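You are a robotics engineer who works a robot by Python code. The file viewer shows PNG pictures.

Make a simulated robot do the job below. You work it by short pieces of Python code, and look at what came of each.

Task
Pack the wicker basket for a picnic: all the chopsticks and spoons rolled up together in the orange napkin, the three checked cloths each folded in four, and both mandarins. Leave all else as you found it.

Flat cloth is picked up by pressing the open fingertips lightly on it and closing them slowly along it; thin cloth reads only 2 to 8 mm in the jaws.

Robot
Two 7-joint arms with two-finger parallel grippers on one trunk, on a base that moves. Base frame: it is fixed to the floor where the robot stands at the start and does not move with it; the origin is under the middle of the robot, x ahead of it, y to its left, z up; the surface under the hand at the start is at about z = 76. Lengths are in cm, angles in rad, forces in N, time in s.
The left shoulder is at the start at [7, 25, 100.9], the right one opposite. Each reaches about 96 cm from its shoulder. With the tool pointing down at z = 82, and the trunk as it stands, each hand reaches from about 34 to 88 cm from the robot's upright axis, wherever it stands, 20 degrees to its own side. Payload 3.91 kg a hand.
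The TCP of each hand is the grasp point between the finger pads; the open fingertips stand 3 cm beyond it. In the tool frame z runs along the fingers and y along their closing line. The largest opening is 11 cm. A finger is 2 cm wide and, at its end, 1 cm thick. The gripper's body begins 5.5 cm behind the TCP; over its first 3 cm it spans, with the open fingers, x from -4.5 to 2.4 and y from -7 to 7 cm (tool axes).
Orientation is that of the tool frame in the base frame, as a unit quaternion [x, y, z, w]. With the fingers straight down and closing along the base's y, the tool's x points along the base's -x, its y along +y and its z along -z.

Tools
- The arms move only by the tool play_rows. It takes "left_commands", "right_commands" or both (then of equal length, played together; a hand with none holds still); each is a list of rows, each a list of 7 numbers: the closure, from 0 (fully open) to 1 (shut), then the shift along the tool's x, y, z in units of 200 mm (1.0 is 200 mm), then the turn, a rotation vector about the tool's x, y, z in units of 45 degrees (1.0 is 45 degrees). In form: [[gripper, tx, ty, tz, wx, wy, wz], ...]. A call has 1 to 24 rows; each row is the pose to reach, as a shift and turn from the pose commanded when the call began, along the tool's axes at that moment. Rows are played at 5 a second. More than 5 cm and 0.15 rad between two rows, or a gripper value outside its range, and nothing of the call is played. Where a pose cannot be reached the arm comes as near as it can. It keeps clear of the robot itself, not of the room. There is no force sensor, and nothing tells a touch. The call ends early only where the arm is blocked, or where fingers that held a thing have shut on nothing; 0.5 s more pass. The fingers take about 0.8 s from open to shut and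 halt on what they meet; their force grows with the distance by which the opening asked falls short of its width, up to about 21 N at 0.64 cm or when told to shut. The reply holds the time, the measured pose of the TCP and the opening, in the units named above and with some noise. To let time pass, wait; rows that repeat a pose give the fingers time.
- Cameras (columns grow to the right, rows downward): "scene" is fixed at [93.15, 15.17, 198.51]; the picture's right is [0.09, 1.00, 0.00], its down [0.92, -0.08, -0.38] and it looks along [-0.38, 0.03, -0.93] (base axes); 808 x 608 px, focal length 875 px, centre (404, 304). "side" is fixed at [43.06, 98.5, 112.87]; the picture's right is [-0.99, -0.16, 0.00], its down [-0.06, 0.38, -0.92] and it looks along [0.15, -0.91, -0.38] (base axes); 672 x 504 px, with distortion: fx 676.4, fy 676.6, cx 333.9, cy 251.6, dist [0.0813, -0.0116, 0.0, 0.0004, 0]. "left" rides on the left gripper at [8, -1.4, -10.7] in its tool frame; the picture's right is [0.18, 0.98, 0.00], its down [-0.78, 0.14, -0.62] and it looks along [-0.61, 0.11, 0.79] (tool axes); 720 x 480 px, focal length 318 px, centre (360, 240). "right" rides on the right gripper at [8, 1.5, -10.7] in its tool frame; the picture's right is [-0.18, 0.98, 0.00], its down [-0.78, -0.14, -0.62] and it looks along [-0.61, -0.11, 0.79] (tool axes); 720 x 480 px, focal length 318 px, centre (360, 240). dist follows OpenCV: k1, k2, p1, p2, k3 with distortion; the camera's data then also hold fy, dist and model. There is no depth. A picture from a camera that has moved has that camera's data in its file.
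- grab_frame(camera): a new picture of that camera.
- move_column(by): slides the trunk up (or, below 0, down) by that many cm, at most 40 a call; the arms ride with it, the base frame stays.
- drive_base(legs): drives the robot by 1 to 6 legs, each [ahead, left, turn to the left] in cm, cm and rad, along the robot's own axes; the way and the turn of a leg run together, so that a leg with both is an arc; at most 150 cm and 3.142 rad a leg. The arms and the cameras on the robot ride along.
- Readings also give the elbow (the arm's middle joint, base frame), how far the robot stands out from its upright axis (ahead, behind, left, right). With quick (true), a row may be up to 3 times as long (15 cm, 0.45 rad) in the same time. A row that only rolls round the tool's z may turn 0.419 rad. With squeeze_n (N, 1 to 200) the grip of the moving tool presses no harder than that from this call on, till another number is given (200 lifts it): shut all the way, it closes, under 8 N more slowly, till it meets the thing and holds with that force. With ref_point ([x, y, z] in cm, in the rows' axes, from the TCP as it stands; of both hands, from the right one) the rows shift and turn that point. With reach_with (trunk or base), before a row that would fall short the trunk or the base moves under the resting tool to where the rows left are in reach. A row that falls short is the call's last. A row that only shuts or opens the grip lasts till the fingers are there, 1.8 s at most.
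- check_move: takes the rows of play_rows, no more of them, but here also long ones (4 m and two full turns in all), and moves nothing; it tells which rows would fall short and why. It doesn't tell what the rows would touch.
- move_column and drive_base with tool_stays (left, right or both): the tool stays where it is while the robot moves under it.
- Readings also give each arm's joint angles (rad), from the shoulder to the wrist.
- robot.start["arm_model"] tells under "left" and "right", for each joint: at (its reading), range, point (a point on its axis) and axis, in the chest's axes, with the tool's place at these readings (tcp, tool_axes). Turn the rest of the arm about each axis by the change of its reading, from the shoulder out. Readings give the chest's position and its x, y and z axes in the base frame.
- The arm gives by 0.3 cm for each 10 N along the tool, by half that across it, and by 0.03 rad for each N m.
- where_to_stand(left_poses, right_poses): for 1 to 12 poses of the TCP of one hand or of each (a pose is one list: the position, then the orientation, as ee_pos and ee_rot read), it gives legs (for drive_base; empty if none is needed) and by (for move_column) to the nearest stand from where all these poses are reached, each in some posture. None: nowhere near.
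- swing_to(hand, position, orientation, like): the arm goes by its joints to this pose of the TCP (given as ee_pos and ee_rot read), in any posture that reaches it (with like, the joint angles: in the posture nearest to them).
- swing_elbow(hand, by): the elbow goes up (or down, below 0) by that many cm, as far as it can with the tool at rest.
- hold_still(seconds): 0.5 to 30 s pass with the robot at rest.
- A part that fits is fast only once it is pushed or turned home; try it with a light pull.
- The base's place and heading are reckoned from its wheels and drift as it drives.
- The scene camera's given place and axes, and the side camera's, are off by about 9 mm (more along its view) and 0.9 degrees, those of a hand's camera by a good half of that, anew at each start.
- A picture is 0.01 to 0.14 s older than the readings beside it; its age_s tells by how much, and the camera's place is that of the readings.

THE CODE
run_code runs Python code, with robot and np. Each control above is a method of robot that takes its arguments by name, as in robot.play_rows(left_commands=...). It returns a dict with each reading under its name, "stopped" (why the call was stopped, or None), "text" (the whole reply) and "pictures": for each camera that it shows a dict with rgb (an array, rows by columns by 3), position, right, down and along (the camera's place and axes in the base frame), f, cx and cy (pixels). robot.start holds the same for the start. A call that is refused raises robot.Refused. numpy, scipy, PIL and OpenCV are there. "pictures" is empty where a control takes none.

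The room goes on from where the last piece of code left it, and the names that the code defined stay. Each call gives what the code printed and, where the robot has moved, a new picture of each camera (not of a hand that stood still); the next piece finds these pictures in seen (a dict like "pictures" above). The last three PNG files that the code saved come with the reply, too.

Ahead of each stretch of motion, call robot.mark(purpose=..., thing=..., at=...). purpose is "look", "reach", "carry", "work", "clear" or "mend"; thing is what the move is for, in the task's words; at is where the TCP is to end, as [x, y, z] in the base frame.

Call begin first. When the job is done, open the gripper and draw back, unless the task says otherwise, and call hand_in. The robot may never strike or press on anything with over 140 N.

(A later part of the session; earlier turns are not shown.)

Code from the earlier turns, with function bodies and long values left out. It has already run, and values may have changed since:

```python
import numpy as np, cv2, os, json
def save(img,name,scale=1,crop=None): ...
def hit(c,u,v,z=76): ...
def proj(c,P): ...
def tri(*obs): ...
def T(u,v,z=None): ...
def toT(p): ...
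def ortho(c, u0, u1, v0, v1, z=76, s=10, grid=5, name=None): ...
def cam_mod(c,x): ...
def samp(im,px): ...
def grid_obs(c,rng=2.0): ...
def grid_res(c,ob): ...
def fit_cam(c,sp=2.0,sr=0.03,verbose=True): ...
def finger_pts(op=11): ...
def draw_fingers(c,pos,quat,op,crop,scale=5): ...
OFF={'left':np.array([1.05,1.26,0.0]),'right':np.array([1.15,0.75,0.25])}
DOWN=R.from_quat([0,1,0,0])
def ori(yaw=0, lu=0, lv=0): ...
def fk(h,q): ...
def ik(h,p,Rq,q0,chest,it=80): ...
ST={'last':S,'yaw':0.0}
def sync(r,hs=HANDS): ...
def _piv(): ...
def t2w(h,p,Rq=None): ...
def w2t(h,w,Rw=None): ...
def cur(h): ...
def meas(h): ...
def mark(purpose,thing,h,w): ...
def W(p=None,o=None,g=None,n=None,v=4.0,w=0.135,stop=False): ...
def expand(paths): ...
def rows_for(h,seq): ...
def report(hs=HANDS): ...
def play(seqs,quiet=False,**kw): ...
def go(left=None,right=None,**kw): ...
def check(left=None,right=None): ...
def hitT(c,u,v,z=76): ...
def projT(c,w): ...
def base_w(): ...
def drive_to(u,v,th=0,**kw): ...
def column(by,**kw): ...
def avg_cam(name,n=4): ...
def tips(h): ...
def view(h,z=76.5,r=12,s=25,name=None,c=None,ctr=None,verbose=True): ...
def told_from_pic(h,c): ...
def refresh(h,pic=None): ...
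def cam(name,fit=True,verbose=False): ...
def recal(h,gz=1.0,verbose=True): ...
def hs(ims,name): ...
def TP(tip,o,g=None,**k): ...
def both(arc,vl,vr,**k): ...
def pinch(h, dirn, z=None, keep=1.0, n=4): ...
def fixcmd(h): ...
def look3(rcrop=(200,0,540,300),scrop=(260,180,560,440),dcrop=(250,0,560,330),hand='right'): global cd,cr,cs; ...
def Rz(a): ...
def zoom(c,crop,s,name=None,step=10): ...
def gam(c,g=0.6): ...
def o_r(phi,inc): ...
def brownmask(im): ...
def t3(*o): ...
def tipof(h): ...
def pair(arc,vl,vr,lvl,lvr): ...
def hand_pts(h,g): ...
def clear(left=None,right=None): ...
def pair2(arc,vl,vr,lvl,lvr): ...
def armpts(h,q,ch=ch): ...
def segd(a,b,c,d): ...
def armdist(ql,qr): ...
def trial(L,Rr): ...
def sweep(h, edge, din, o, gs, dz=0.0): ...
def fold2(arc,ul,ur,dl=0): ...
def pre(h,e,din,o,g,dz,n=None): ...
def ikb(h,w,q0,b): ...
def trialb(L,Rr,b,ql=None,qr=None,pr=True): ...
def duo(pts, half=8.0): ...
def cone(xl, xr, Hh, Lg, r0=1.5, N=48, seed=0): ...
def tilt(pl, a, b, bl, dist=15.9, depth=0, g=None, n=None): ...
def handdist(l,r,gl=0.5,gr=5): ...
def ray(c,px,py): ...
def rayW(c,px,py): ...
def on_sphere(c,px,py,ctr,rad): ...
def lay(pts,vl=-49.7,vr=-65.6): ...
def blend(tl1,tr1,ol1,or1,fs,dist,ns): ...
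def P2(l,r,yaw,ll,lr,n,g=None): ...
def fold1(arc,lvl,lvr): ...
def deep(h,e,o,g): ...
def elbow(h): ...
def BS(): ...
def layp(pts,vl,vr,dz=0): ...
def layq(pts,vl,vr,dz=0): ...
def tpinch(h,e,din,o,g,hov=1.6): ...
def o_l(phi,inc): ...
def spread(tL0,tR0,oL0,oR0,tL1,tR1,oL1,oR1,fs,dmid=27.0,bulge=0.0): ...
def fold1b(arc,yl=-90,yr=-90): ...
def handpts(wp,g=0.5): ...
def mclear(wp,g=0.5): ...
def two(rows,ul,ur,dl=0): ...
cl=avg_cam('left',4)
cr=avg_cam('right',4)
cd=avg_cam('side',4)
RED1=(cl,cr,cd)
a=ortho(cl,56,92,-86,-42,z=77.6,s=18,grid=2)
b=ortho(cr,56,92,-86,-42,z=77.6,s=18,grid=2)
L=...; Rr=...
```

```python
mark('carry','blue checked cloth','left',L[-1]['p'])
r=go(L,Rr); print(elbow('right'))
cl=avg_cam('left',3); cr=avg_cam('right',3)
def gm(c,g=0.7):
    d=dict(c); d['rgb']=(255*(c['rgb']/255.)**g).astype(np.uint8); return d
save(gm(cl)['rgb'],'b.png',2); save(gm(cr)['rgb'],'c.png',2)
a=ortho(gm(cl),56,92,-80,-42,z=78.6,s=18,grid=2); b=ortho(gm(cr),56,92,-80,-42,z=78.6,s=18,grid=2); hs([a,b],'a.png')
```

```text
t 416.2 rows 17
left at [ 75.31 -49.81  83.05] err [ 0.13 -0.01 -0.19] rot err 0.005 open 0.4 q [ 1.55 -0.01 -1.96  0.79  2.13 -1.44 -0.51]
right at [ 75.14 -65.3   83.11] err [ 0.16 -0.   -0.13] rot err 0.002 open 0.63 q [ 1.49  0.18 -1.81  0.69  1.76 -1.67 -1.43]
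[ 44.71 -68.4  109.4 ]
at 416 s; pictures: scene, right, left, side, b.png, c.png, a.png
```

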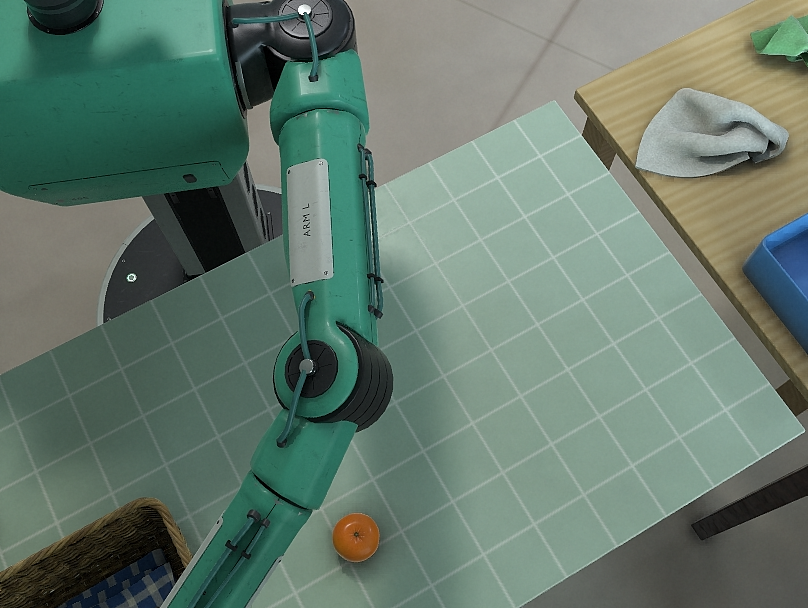

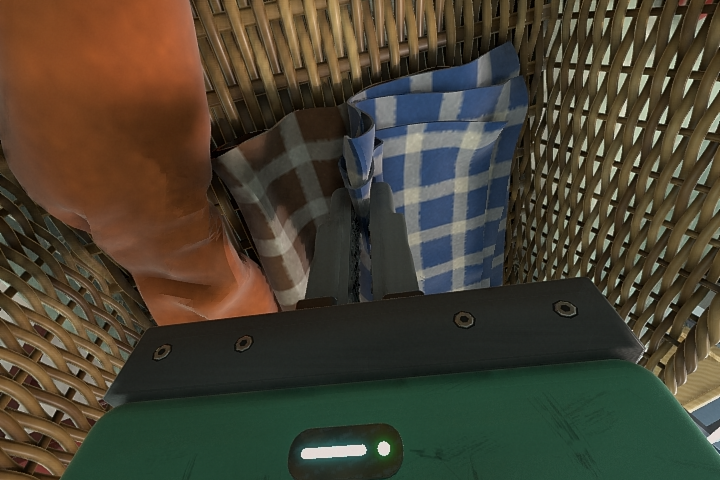

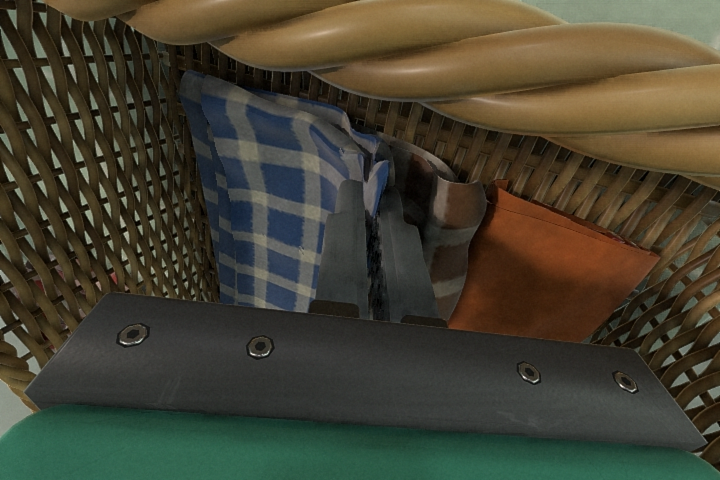

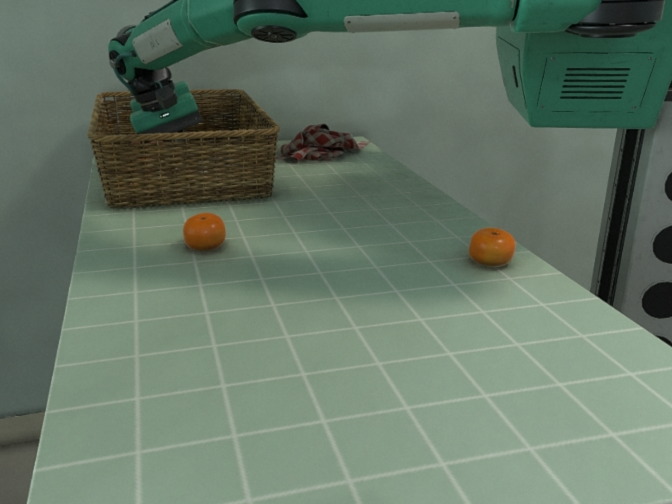

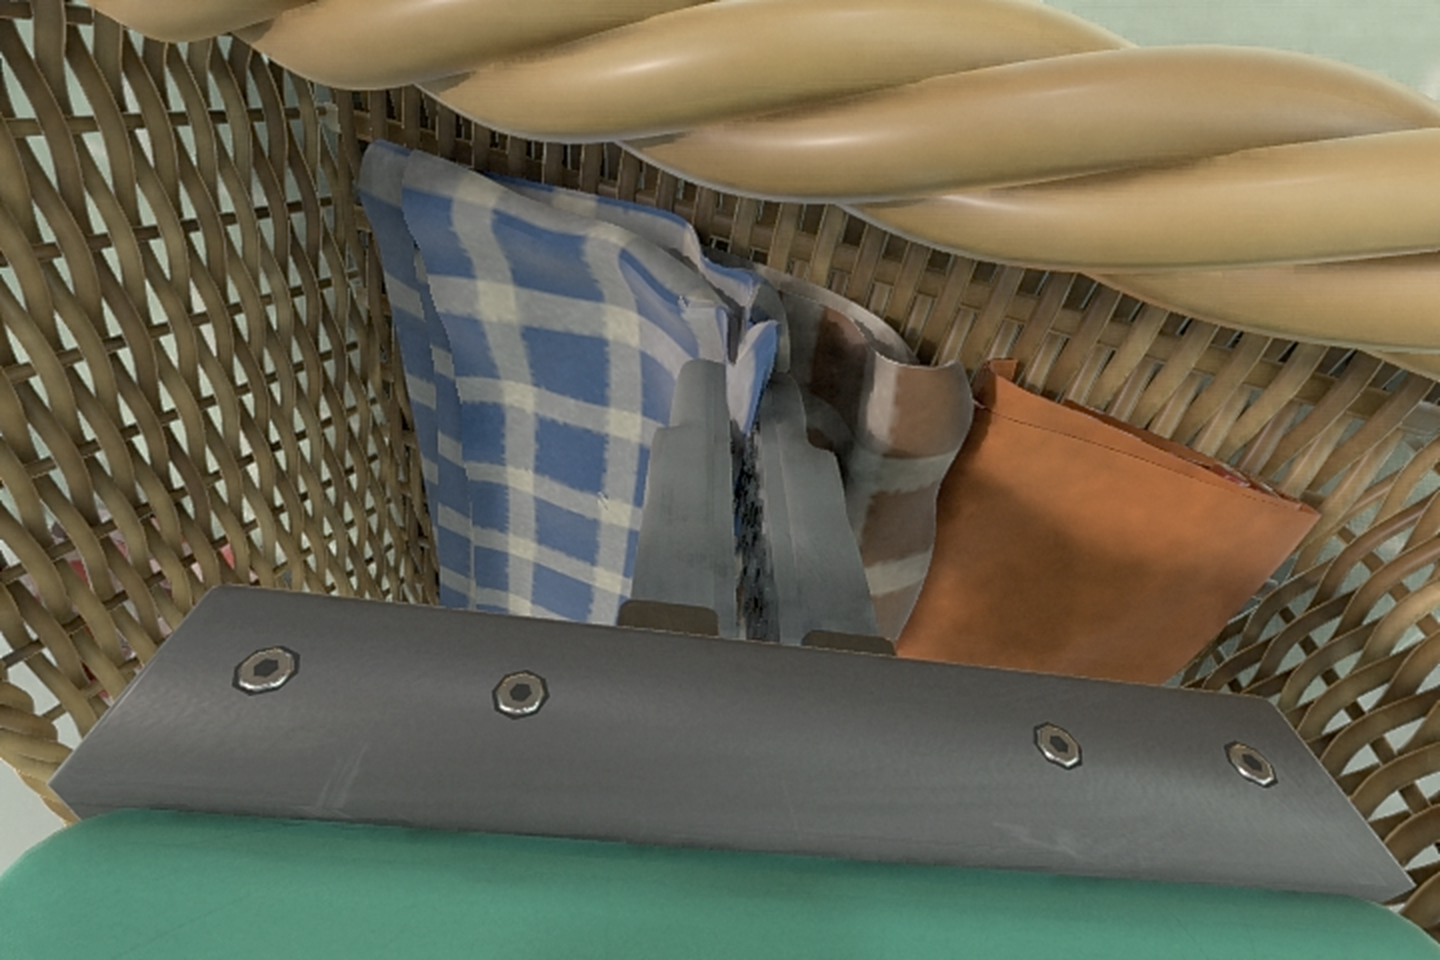

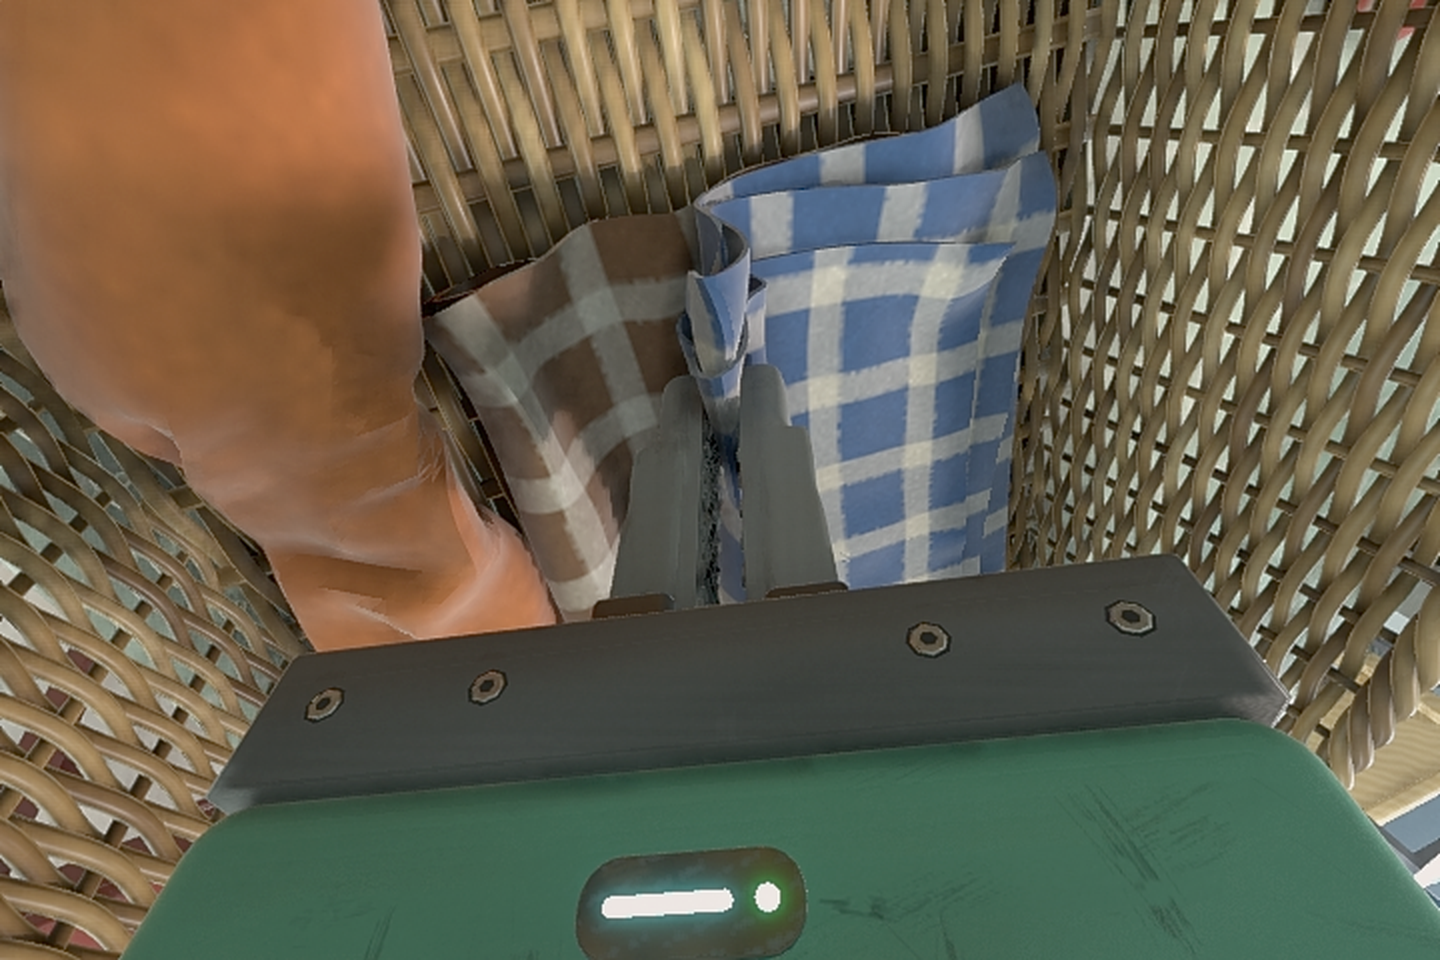

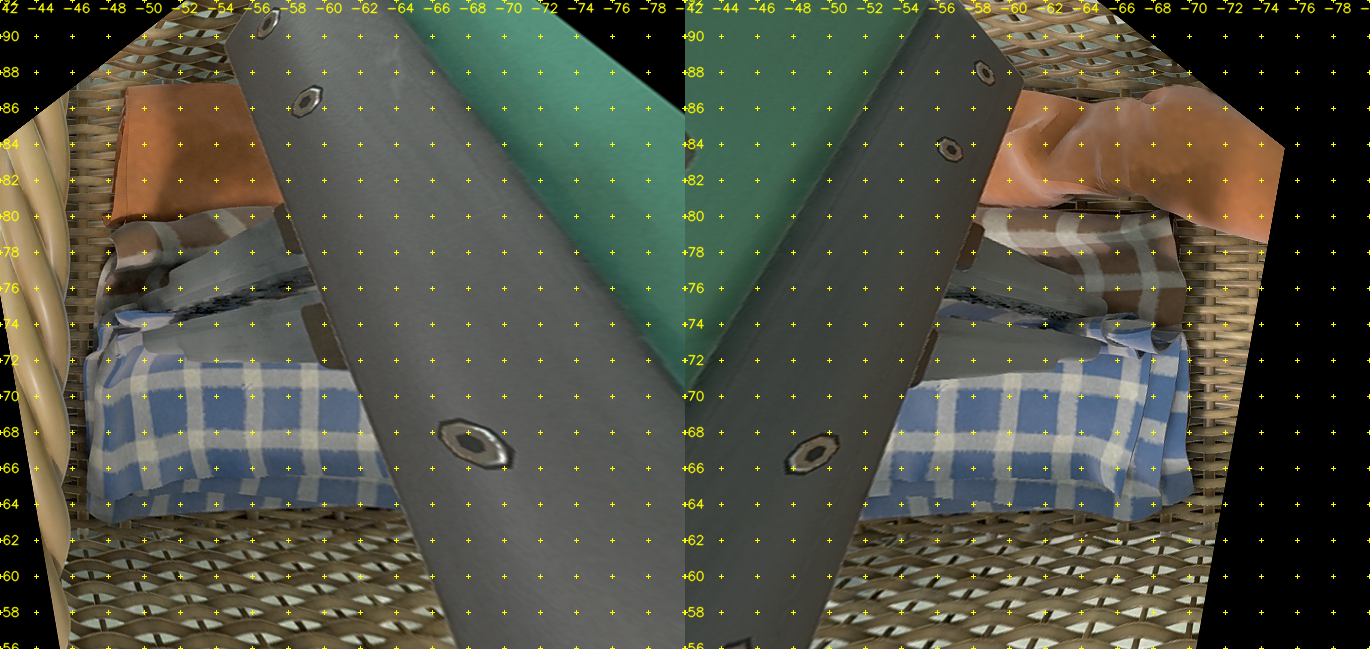

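```python
L,Rr=layq([(75.8,75.9,80.4,14,3),(76.6,76.7,80.8,10,2,2.0),(78.5,78.6,81.7,6,2,2.4),(78.2,78.3,86,4,2,2.6),(75,75,92,1,2,2.6),(71,71,97,0,2,2.6)],-49.8,-65.3)
trialb(L,Rr,BS()); clear(L,Rr)
check(L,Rr)
```

```text
[ 77. -50.  83.] eL 0.0 eR 0.0 d 15.5 q2,q4 L [0.04 0.81] R [0.16 0.63] elb [ 64. -17. 106.] [ 45. -67. 107.]
   [ 77. -50.  84.] eL 0.0 eR 0.0 d 15.5 q2,q4 L [0.05 0.85] R [0.19 0.7 ] elb [ 64. -17. 106.] [ 44. -69. 107.]
   [ 79. -50.  85.] eL 0.0 eR 0.0 d 15.5 q2,q4 L [0.05 0.84] R [0.18 0.68] elb [ 64. -17. 107.] [ 44. -68. 107.]
   [ 78. -50.  89.] eL 0.0 eR 0.0 d 15.5 q2,q4 L [0.08 0.93] R [0.24 0.8 ] elb [ 65. -16. 110.] [ 43. -71. 110.]
   [ 75. -50.  95.] eL 0.0 eR 0.0 d 15.5 q2,q4 L [0.13 1.12] R [0.39 1.09] elb [ 66. -14. 115.] [ 40. -75. 114.]
   [ 71. -50. 100.] eL 0.0 eR 0.0 d 15.5 q2,q4 L [0.15 1.26] R [0.5  1.29] elb [ 65. -13. 119.] [ 36. -78. 118.]
left tips over table 4.1 body 10.5 mandarin 19.4 basket 2.5
right tips over table 4.1 body 10.5 mandarin 35.5 basket 3.0
13 rows: every row is in reach
at 416 s; pictures: scene, side
```

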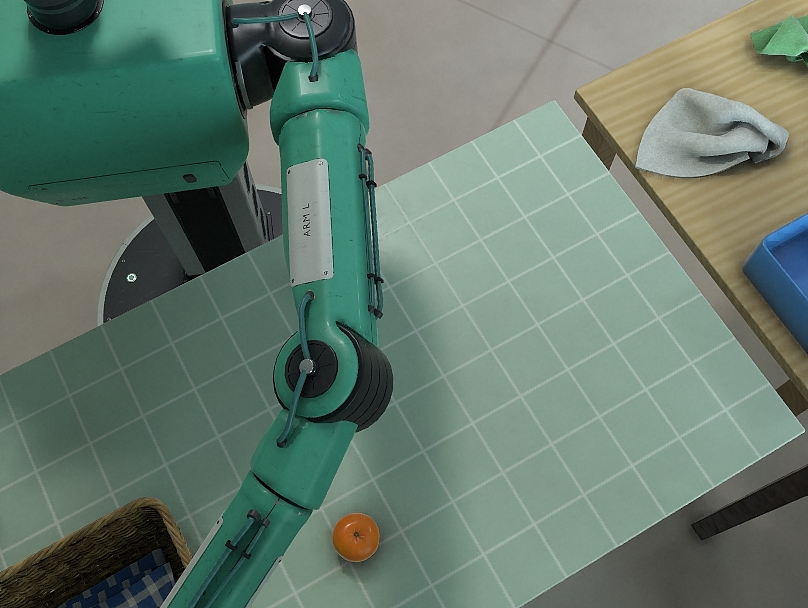

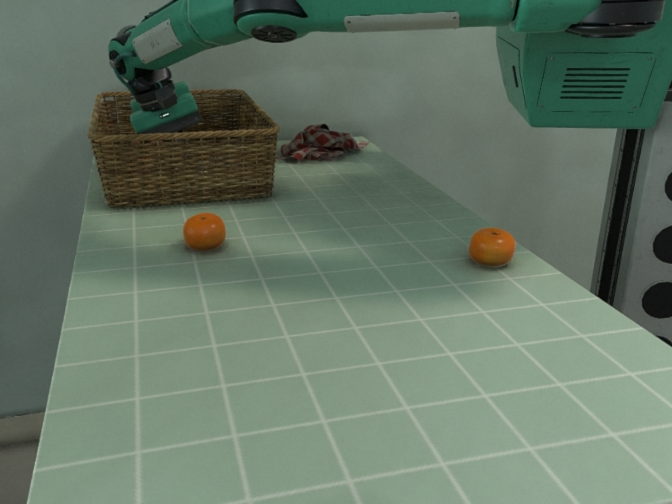

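```python
mark('clear','blue checked cloth','left',L[-1]['p'])
r=go(L,Rr); print(elbow('right'))
cl=avg_cam('left',3); cr=avg_cam('right',3)
a=ortho(gm(cl),56,92,-86,-42,z=78.8,s=18,grid=2); b=ortho(gm(cr),56,92,-86,-42,z=78.8,s=18,grid=2); hs([a,b],'a.png')
save(gm(cl)['rgb'],'b.png',2); save(gm(cr)['rgb'],'c.png',2)
```

```text
t 420.0 rows 13
left at [ 71.03 -49.83  99.96] err [ 0.03 -0.03 -0.04] rot err 0.001 open 2.41 q [ 1.94  0.09 -1.97  1.26  2.04 -1.35 -0.16]
right at [ 71.03 -65.35 100.02] err [ 0.03 -0.05  0.02] rot err 0.007 open 2.44 q [ 1.77  0.52 -1.73  1.32  1.75 -1.55 -1.14]
[ 36.1  -78.83 119.7 ]
at 420 s; pictures: scene, right, left, side, a.png, b.png, c.png
```

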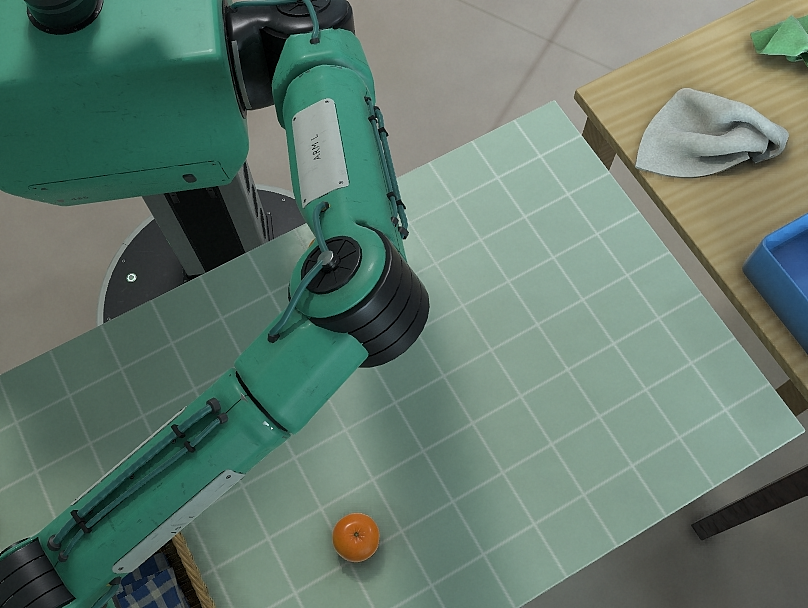

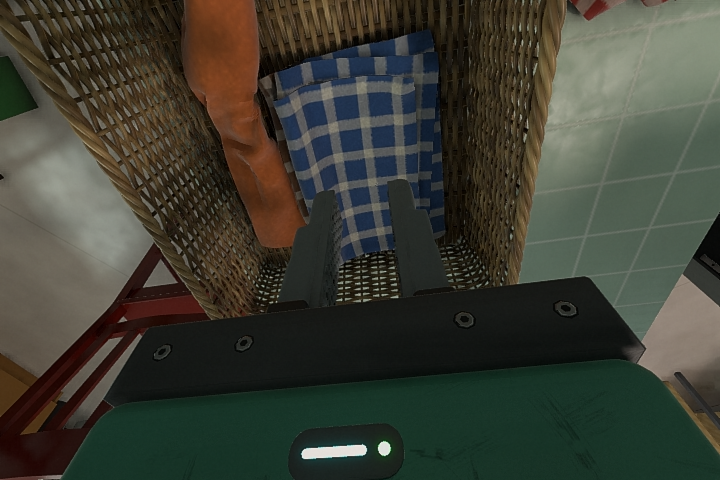

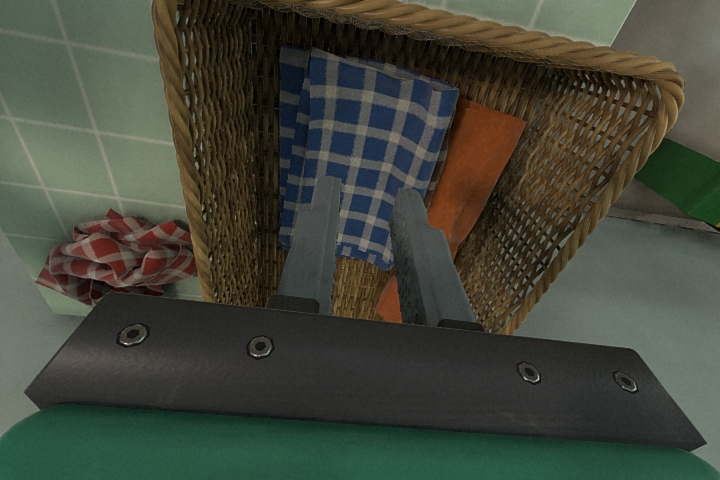

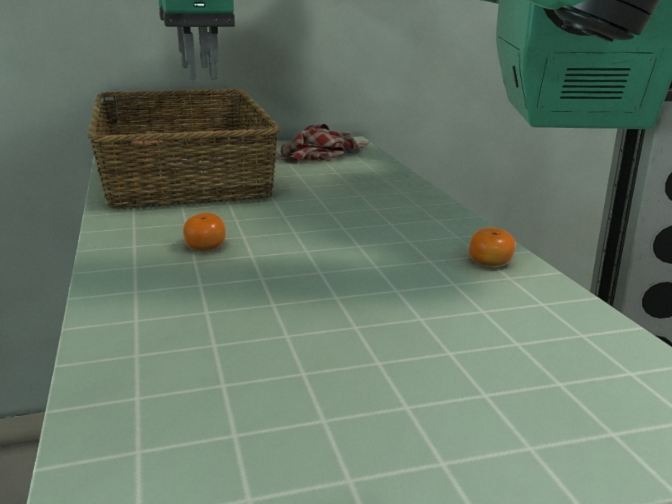

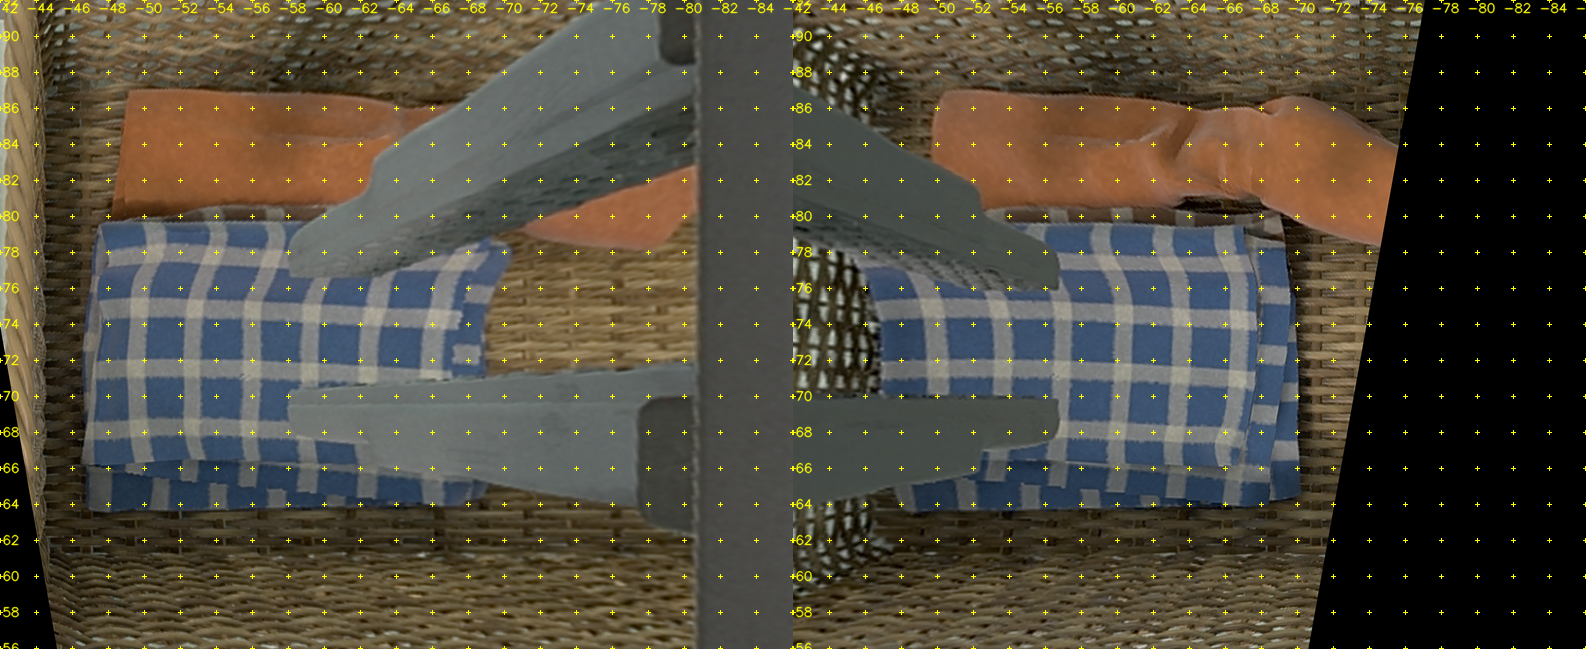

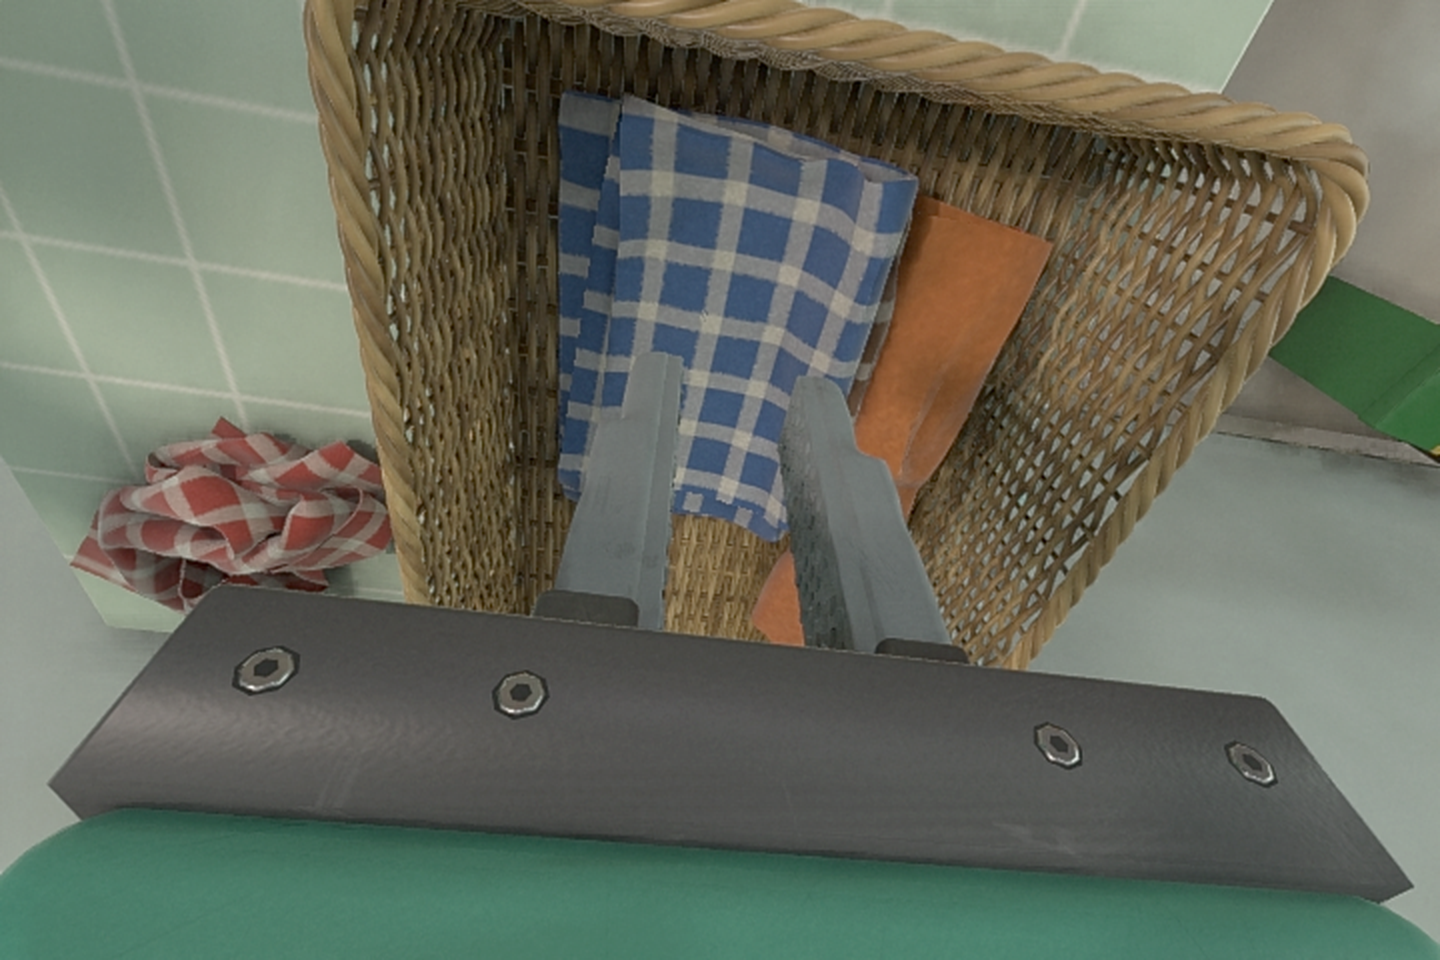

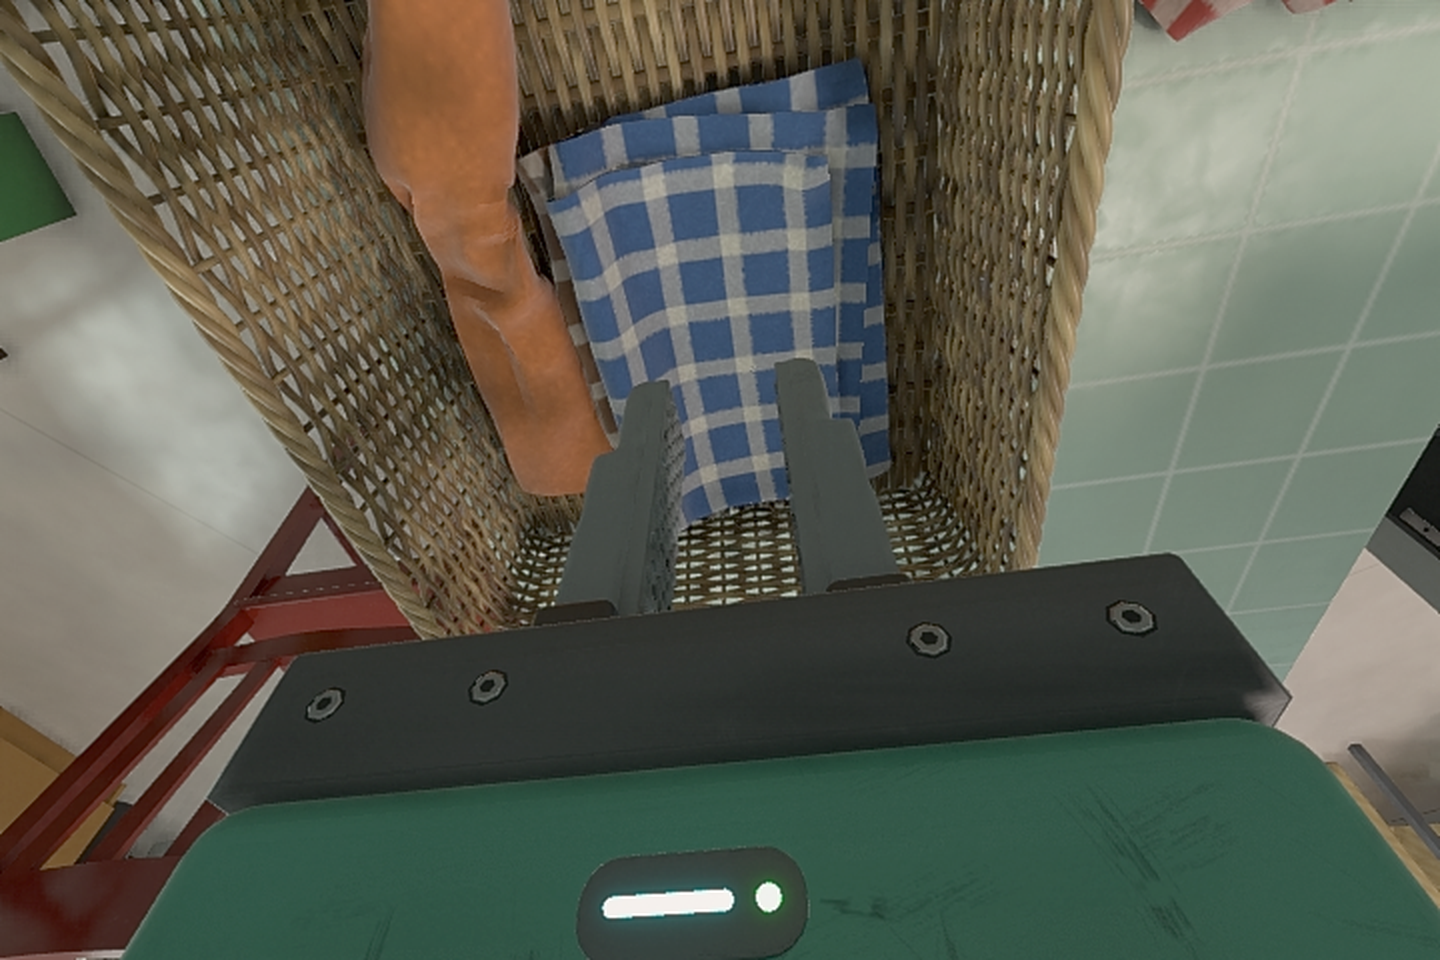

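```python
c1,c2,c3=RED1
a=ortho(gm(c1),26,60,-93,-63,z=76.3,s=24,grid=2); b=ortho(gm(c2),26,60,-93,-63,z=76.3,s=24,grid=2); hs([a,b],'a.png')
print('a',t3((c1,260,167.5),(c2,460.5,55)))
print('fold',t3((c1,305,181),(c2,404,71.5)))
print('c',t3((c1,186.5,225.5),(c3,370,140.5)))
print('b',hitT(c2,360.5,35.5,76.3),hitT(c2,360.5,35.5,77.3),t3((c2,360.5,35.5),(c3,276,157)))
zoom(gm(c2),(350,0,520,90),8,'b.png')
zoom(gm(c1),(175,155,345,275),8,'c.png')
```

```text
a (array([ 43.  , -68.24,  76.23]), [0.02, 0.02])
fold (array([ 50.53, -68.18,  76.99]), [0.15, 0.15])
c (array([ 28.7 , -83.17,  76.5 ]), [0.03, 0.03])
b [ 55.15 -72.89  76.3 ] [ 55.35 -72.97  77.3 ] (array([ 54.66, -72.81,  76.31]), [0.49, 0.49])
at 420 s; pictures: a.png, b.png, c.png
```

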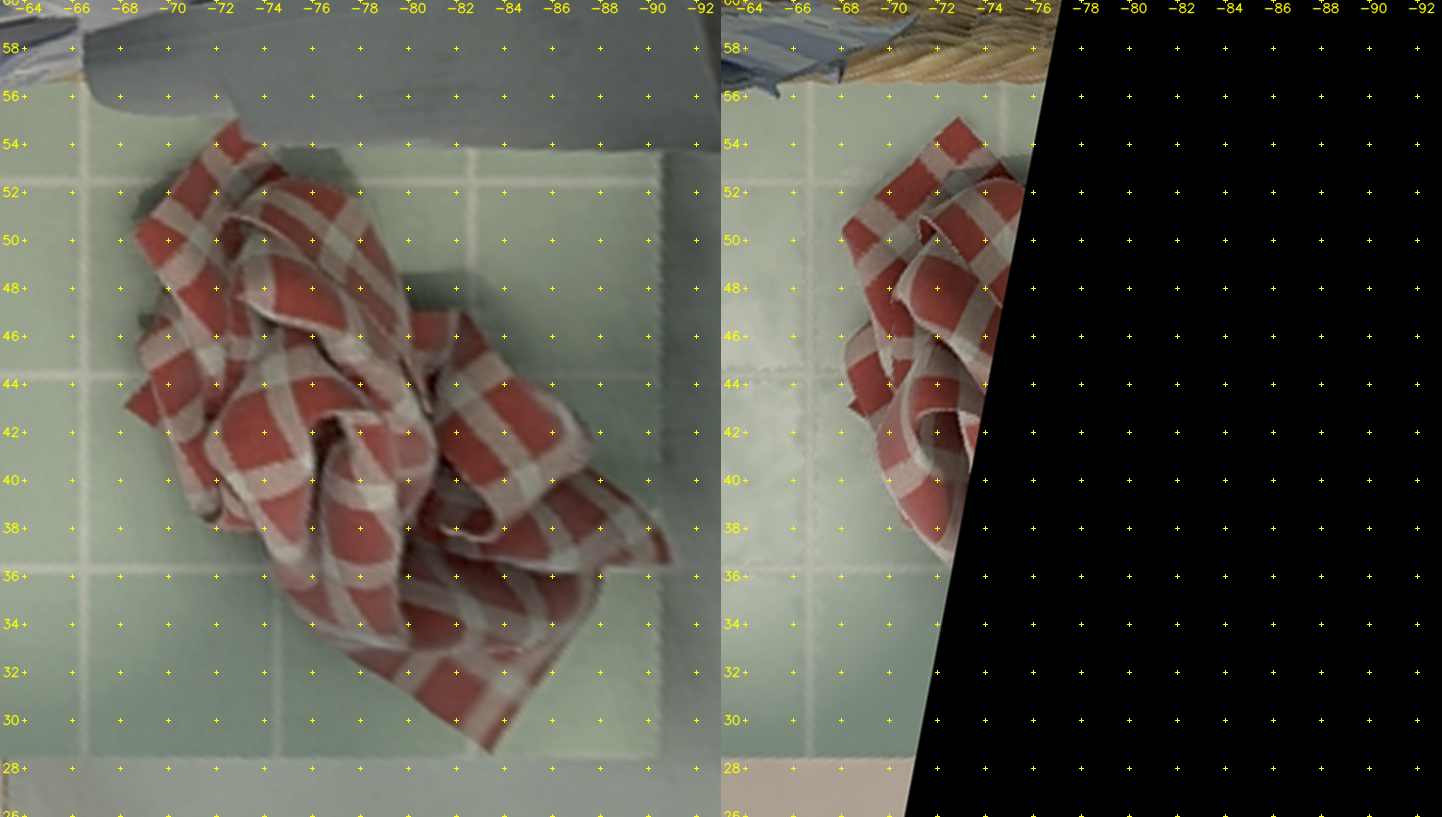

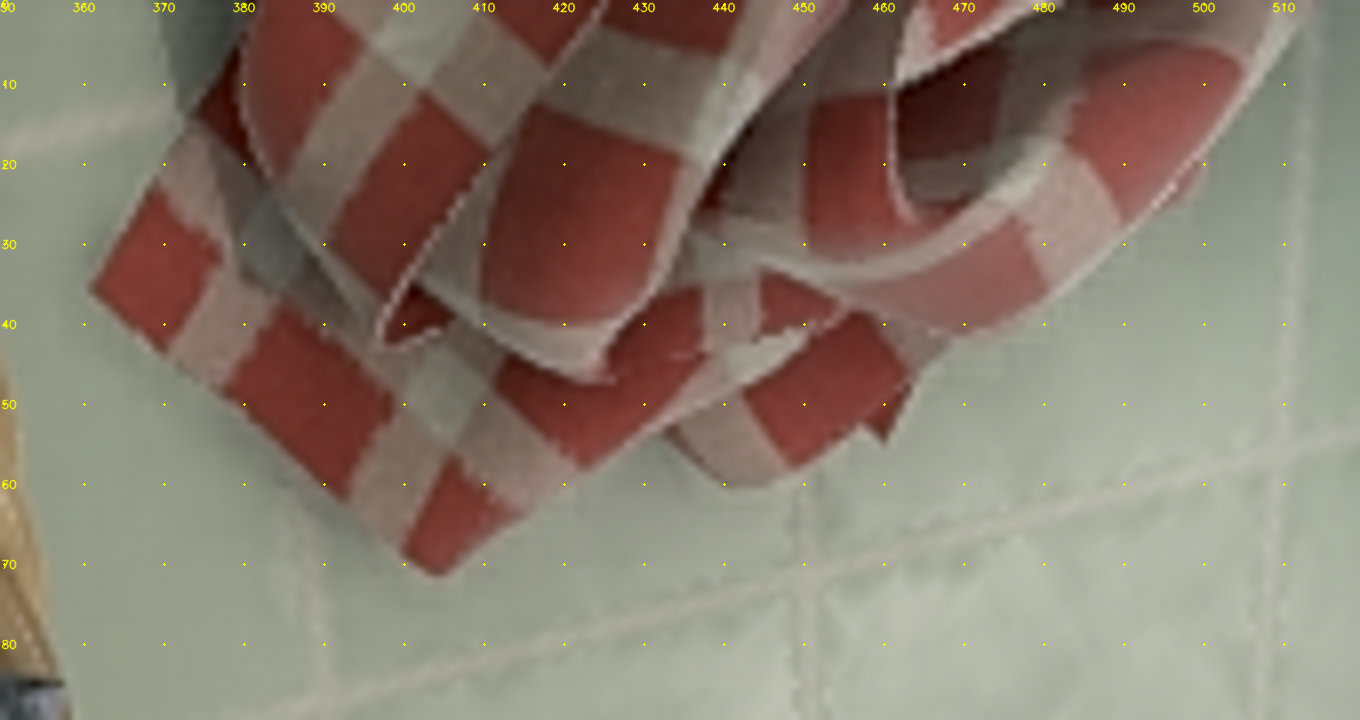

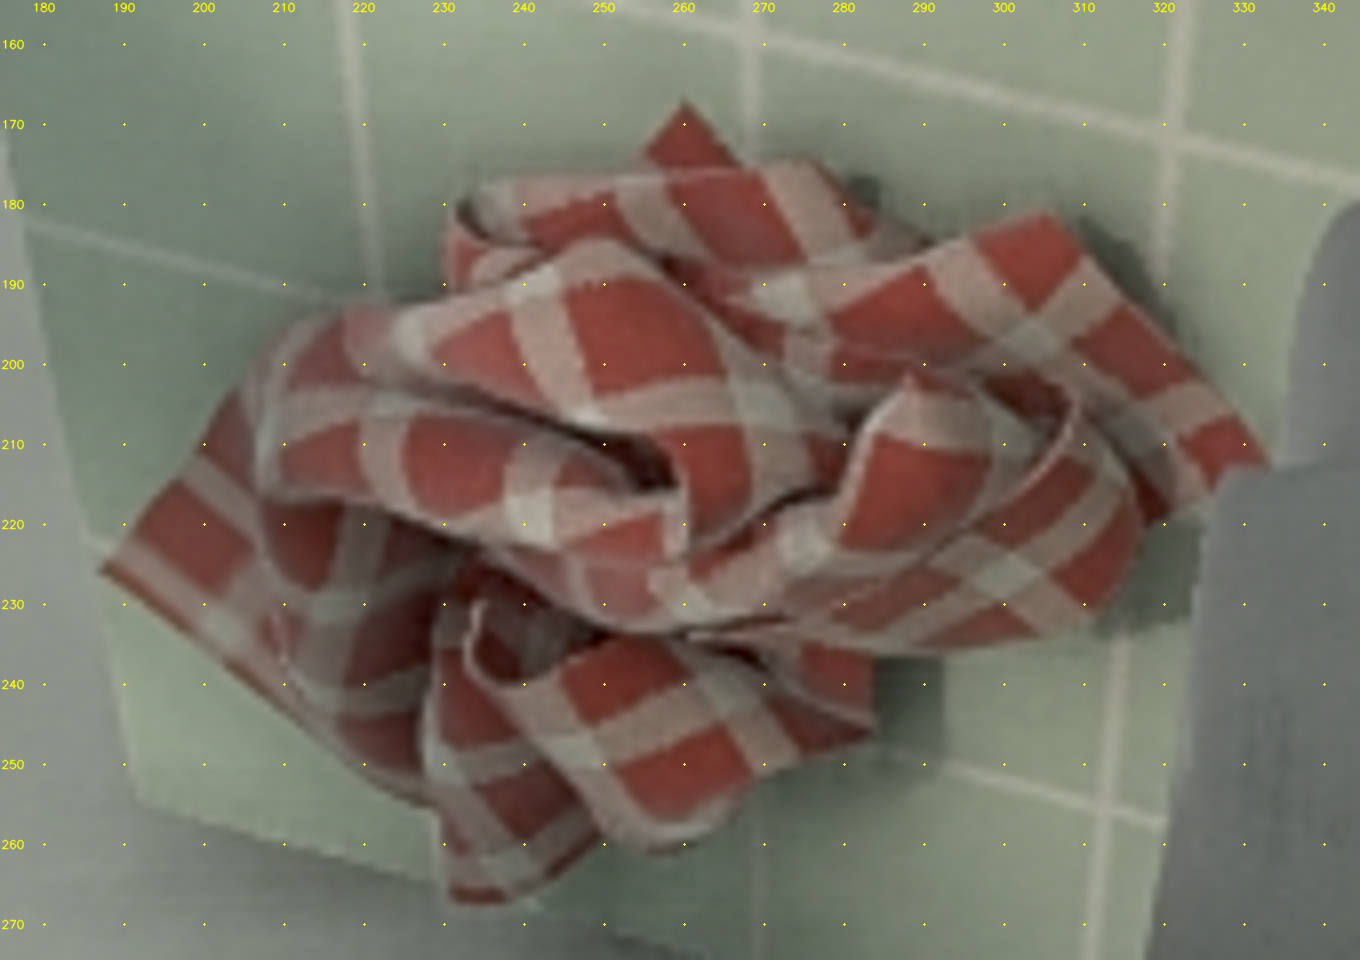

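```python
robot.mark(purpose='reach',thing='red checked cloth',at=[round(float(x),1) for x in w2t('right',np.array([72.,-38,100.]))])
r=drive_to(2.3,-18.2,0.0)
cl=recal('left'); cr=recal('right'); report(); print(tipof('left'),tipof('right'),elbow('right'))
print(cur('right')[1].as_euler('zyx',degrees=True), (cur('right')[1]*DOWN.inv()).as_euler('zyx',degrees=True))
```

```text
stopped None t 421.9 base (array([  2.4 , -18.41]), np.float64(0.014667687001417634))
n 245 med 0.05 dpos(T) [ 0.03  0.35 -0.08] drot deg [-0.03  0.21 -0.22]
left tcp by grid [ 67.23 -20.99  99.93] minus believed [-0.03  0.33 -0.1 ]
n 263 med 0.04 dpos(T) [-0.07  0.6  -0.  ] drot deg [-0.65 -0.73 -0.1 ]
right tcp by grid [ 72.61 -35.17 100.01] minus believed [ 0.09  0.48 -0.12]
left at [ 67.23 -20.99  99.93] err [ 0.04 -0.05  0.01] rot err 0.002 open 2.41 q [ 1.94  0.09 -1.97  1.26  2.04 -1.35 -0.16]
right at [ 72.61 -35.17 100.01] err [-0.1   0.15  0.01] rot err 0.004 open 2.44 q [ 1.77  0.52 -1.73  1.32  1.75 -1.55 -1.14]
[ 67.2  -20.95  96.91] [ 72.7  -35.31  97.  ] [ 45.2  -60.64 119.58]
[  68.54   -0.07 -179.75] [111.46   0.07   0.25]
at 422 s; pictures: scene, right, left, side
```

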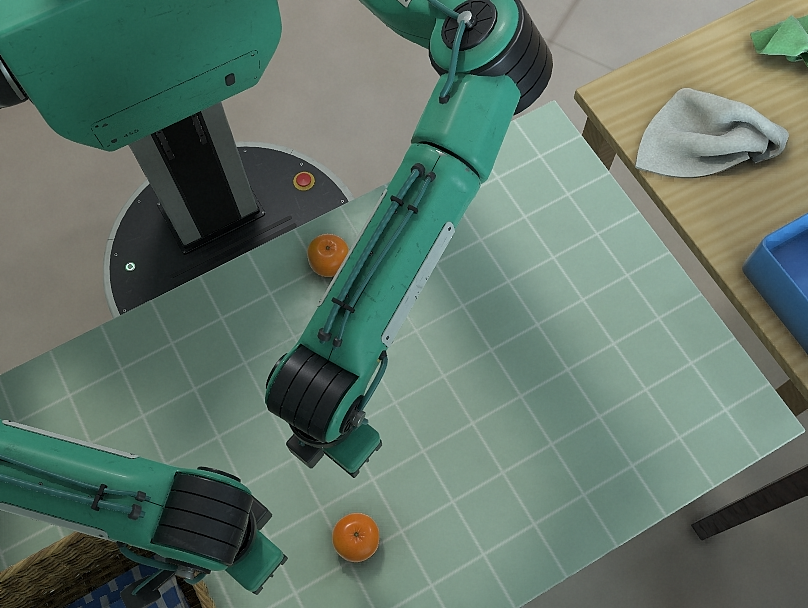

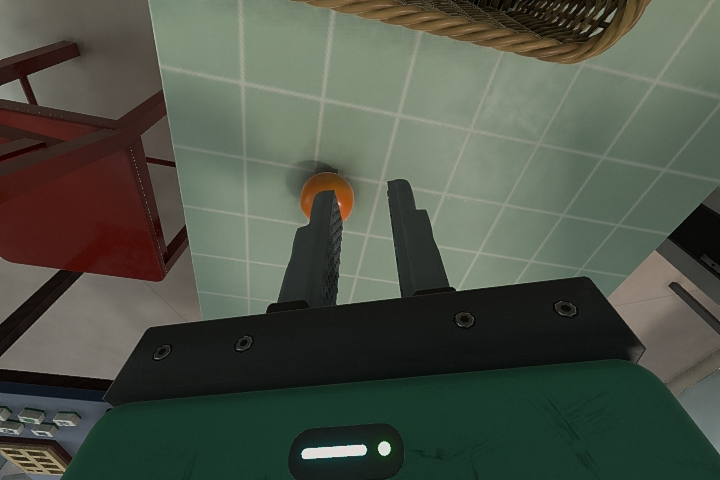

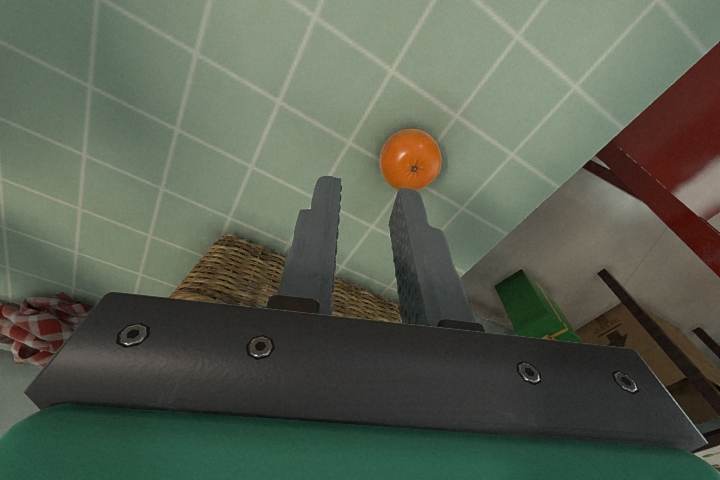

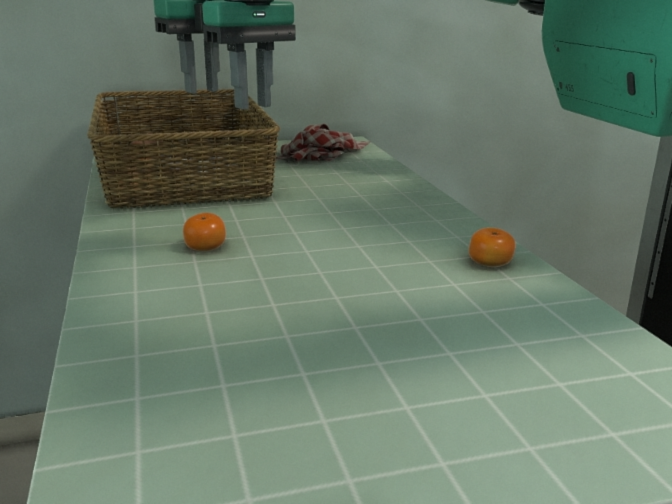

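```python
def elb_circle(wp,h='right'):
    b,a=base_w(); S=np.r_[b,0]+Rz(np.degrees(a)).apply([7,-25.2 if h=='right' else 25.2,0]); S[2]=ST['last']['chest position'][2]
    Wp=wp['p']-wp['o'].apply([0,0,19.0]); l1,l2=40.0,37.0
    d=np.linalg.norm(Wp-S); ax=(Wp-S)/d; x=(l1*l1-l2*l2+d*d)/(2*d); rr=np.sqrt(max(l1*l1-x*x,0)); c=S+ax*x
    return round(float(c[1]-rr*np.sqrt(1-ax[1]**2)),1), Wp.round(0)
oc=Rz(10)*ori(-90,0,10)
Rr=[TP([60,-46,97],ori(70),3.0),TP([46,-60,94],ori(15,0,3),3.6),TP([36,-73,89],ori(-40,0,7),4.0),TP([30.3,-82.5,82],oc,4.2)]
lw=cur('left'); trialb([W(lw[0],lw[1])]*4,Rr,BS()); clear(None,Rr)
for w in Rr: print(elb_circle(w))
check(None,Rr)
```

```text
[ 67. -21. 100.] eL 0.0 eR 0.0 d 26.1 q2,q4 L [0.14 1.25] R [0.93 1.81] elb [ 48.  11. 119.] [ 35. -74. 118.]
   [ 67. -21. 100.] eL 0.0 eR 0.0 d 43.4 q2,q4 L [0.14 1.25] R [1.44 2.17] elb [ 48.  11. 119.] [ 18. -82. 113.]
   [ 67. -21. 100.] eL 0.0 eR 0.0 d 58.4 q2,q4 L [0.14 1.25] R [1.89 2.22] elb [ 48.  11. 119.] [  2. -82. 120.]
   [ 67. -21. 100.] eL 0.0 eR 0.0 d 69.0 q2,q4 L [0.14 1.25] R [2.04 2.1 ] elb [ 48.  11. 119.] [ -1. -80. 125.]
right tips over table 5.8 body 14.0 mandarin 19.1 basket 7.7
(-73.6, array([ 60., -46., 119.]))
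(-82.3, array([ 46., -59., 116.]))
(-82.1, array([ 36., -70., 111.]))
(-80.1, array([ 30., -79., 104.]))
28 rows: right hand would fall short: row 23, 24 (row 23: joint 7 at its end (1 is at the shoulder); short by 0.7 cm and 1.85 rad; another posture of the arm reaches the last pose; with reach_with the robot looks for a place from which the rows are in reach)
at 422 s; pictures: scene, side
```

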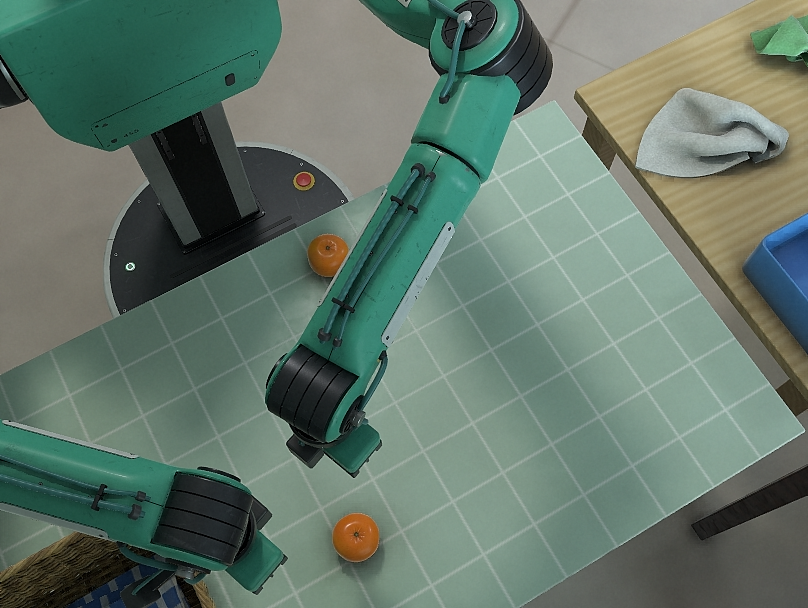

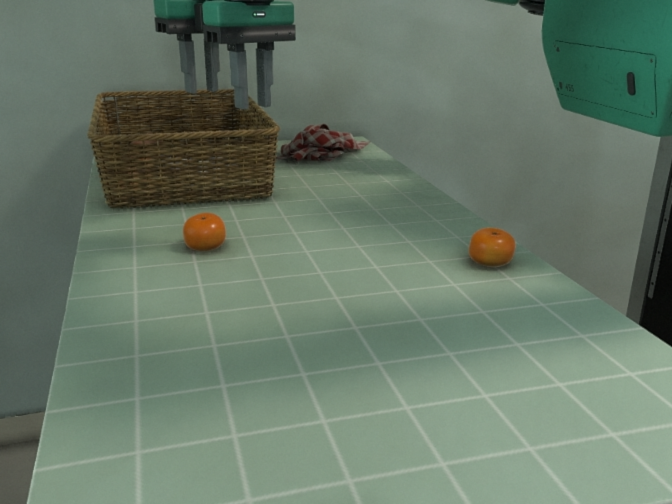

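```python
print(OFF, elbow('right'))
ql=np.array(ST['last']['right_joint angles'])
for w in Rr:
    ql,e,_=ikb('right',w,ql,BS()); print(ql.round(2),round(e,2))
check(None,Rr[:3])
```

```text
{'left': array([ 0.57,  0.01, -0.05]), 'right': array([ 0.82, -0.49,  0.19])} [ 45.2  -60.64 119.58]
[ 1.78  0.93 -1.69  1.81  1.71 -1.59 -0.33] 0.0
[ 1.59  1.44 -1.49  2.17  1.59 -1.69  0.48] 0.0
[ 0.95  1.89 -1.15  2.22  1.5  -1.38  1.1 ] 0.0
[ 0.77  2.04 -1.35  2.1   1.41 -0.96  1.62] 0.0
22 rows: every row is in reach
at 422 s; pictures: scene, side
```

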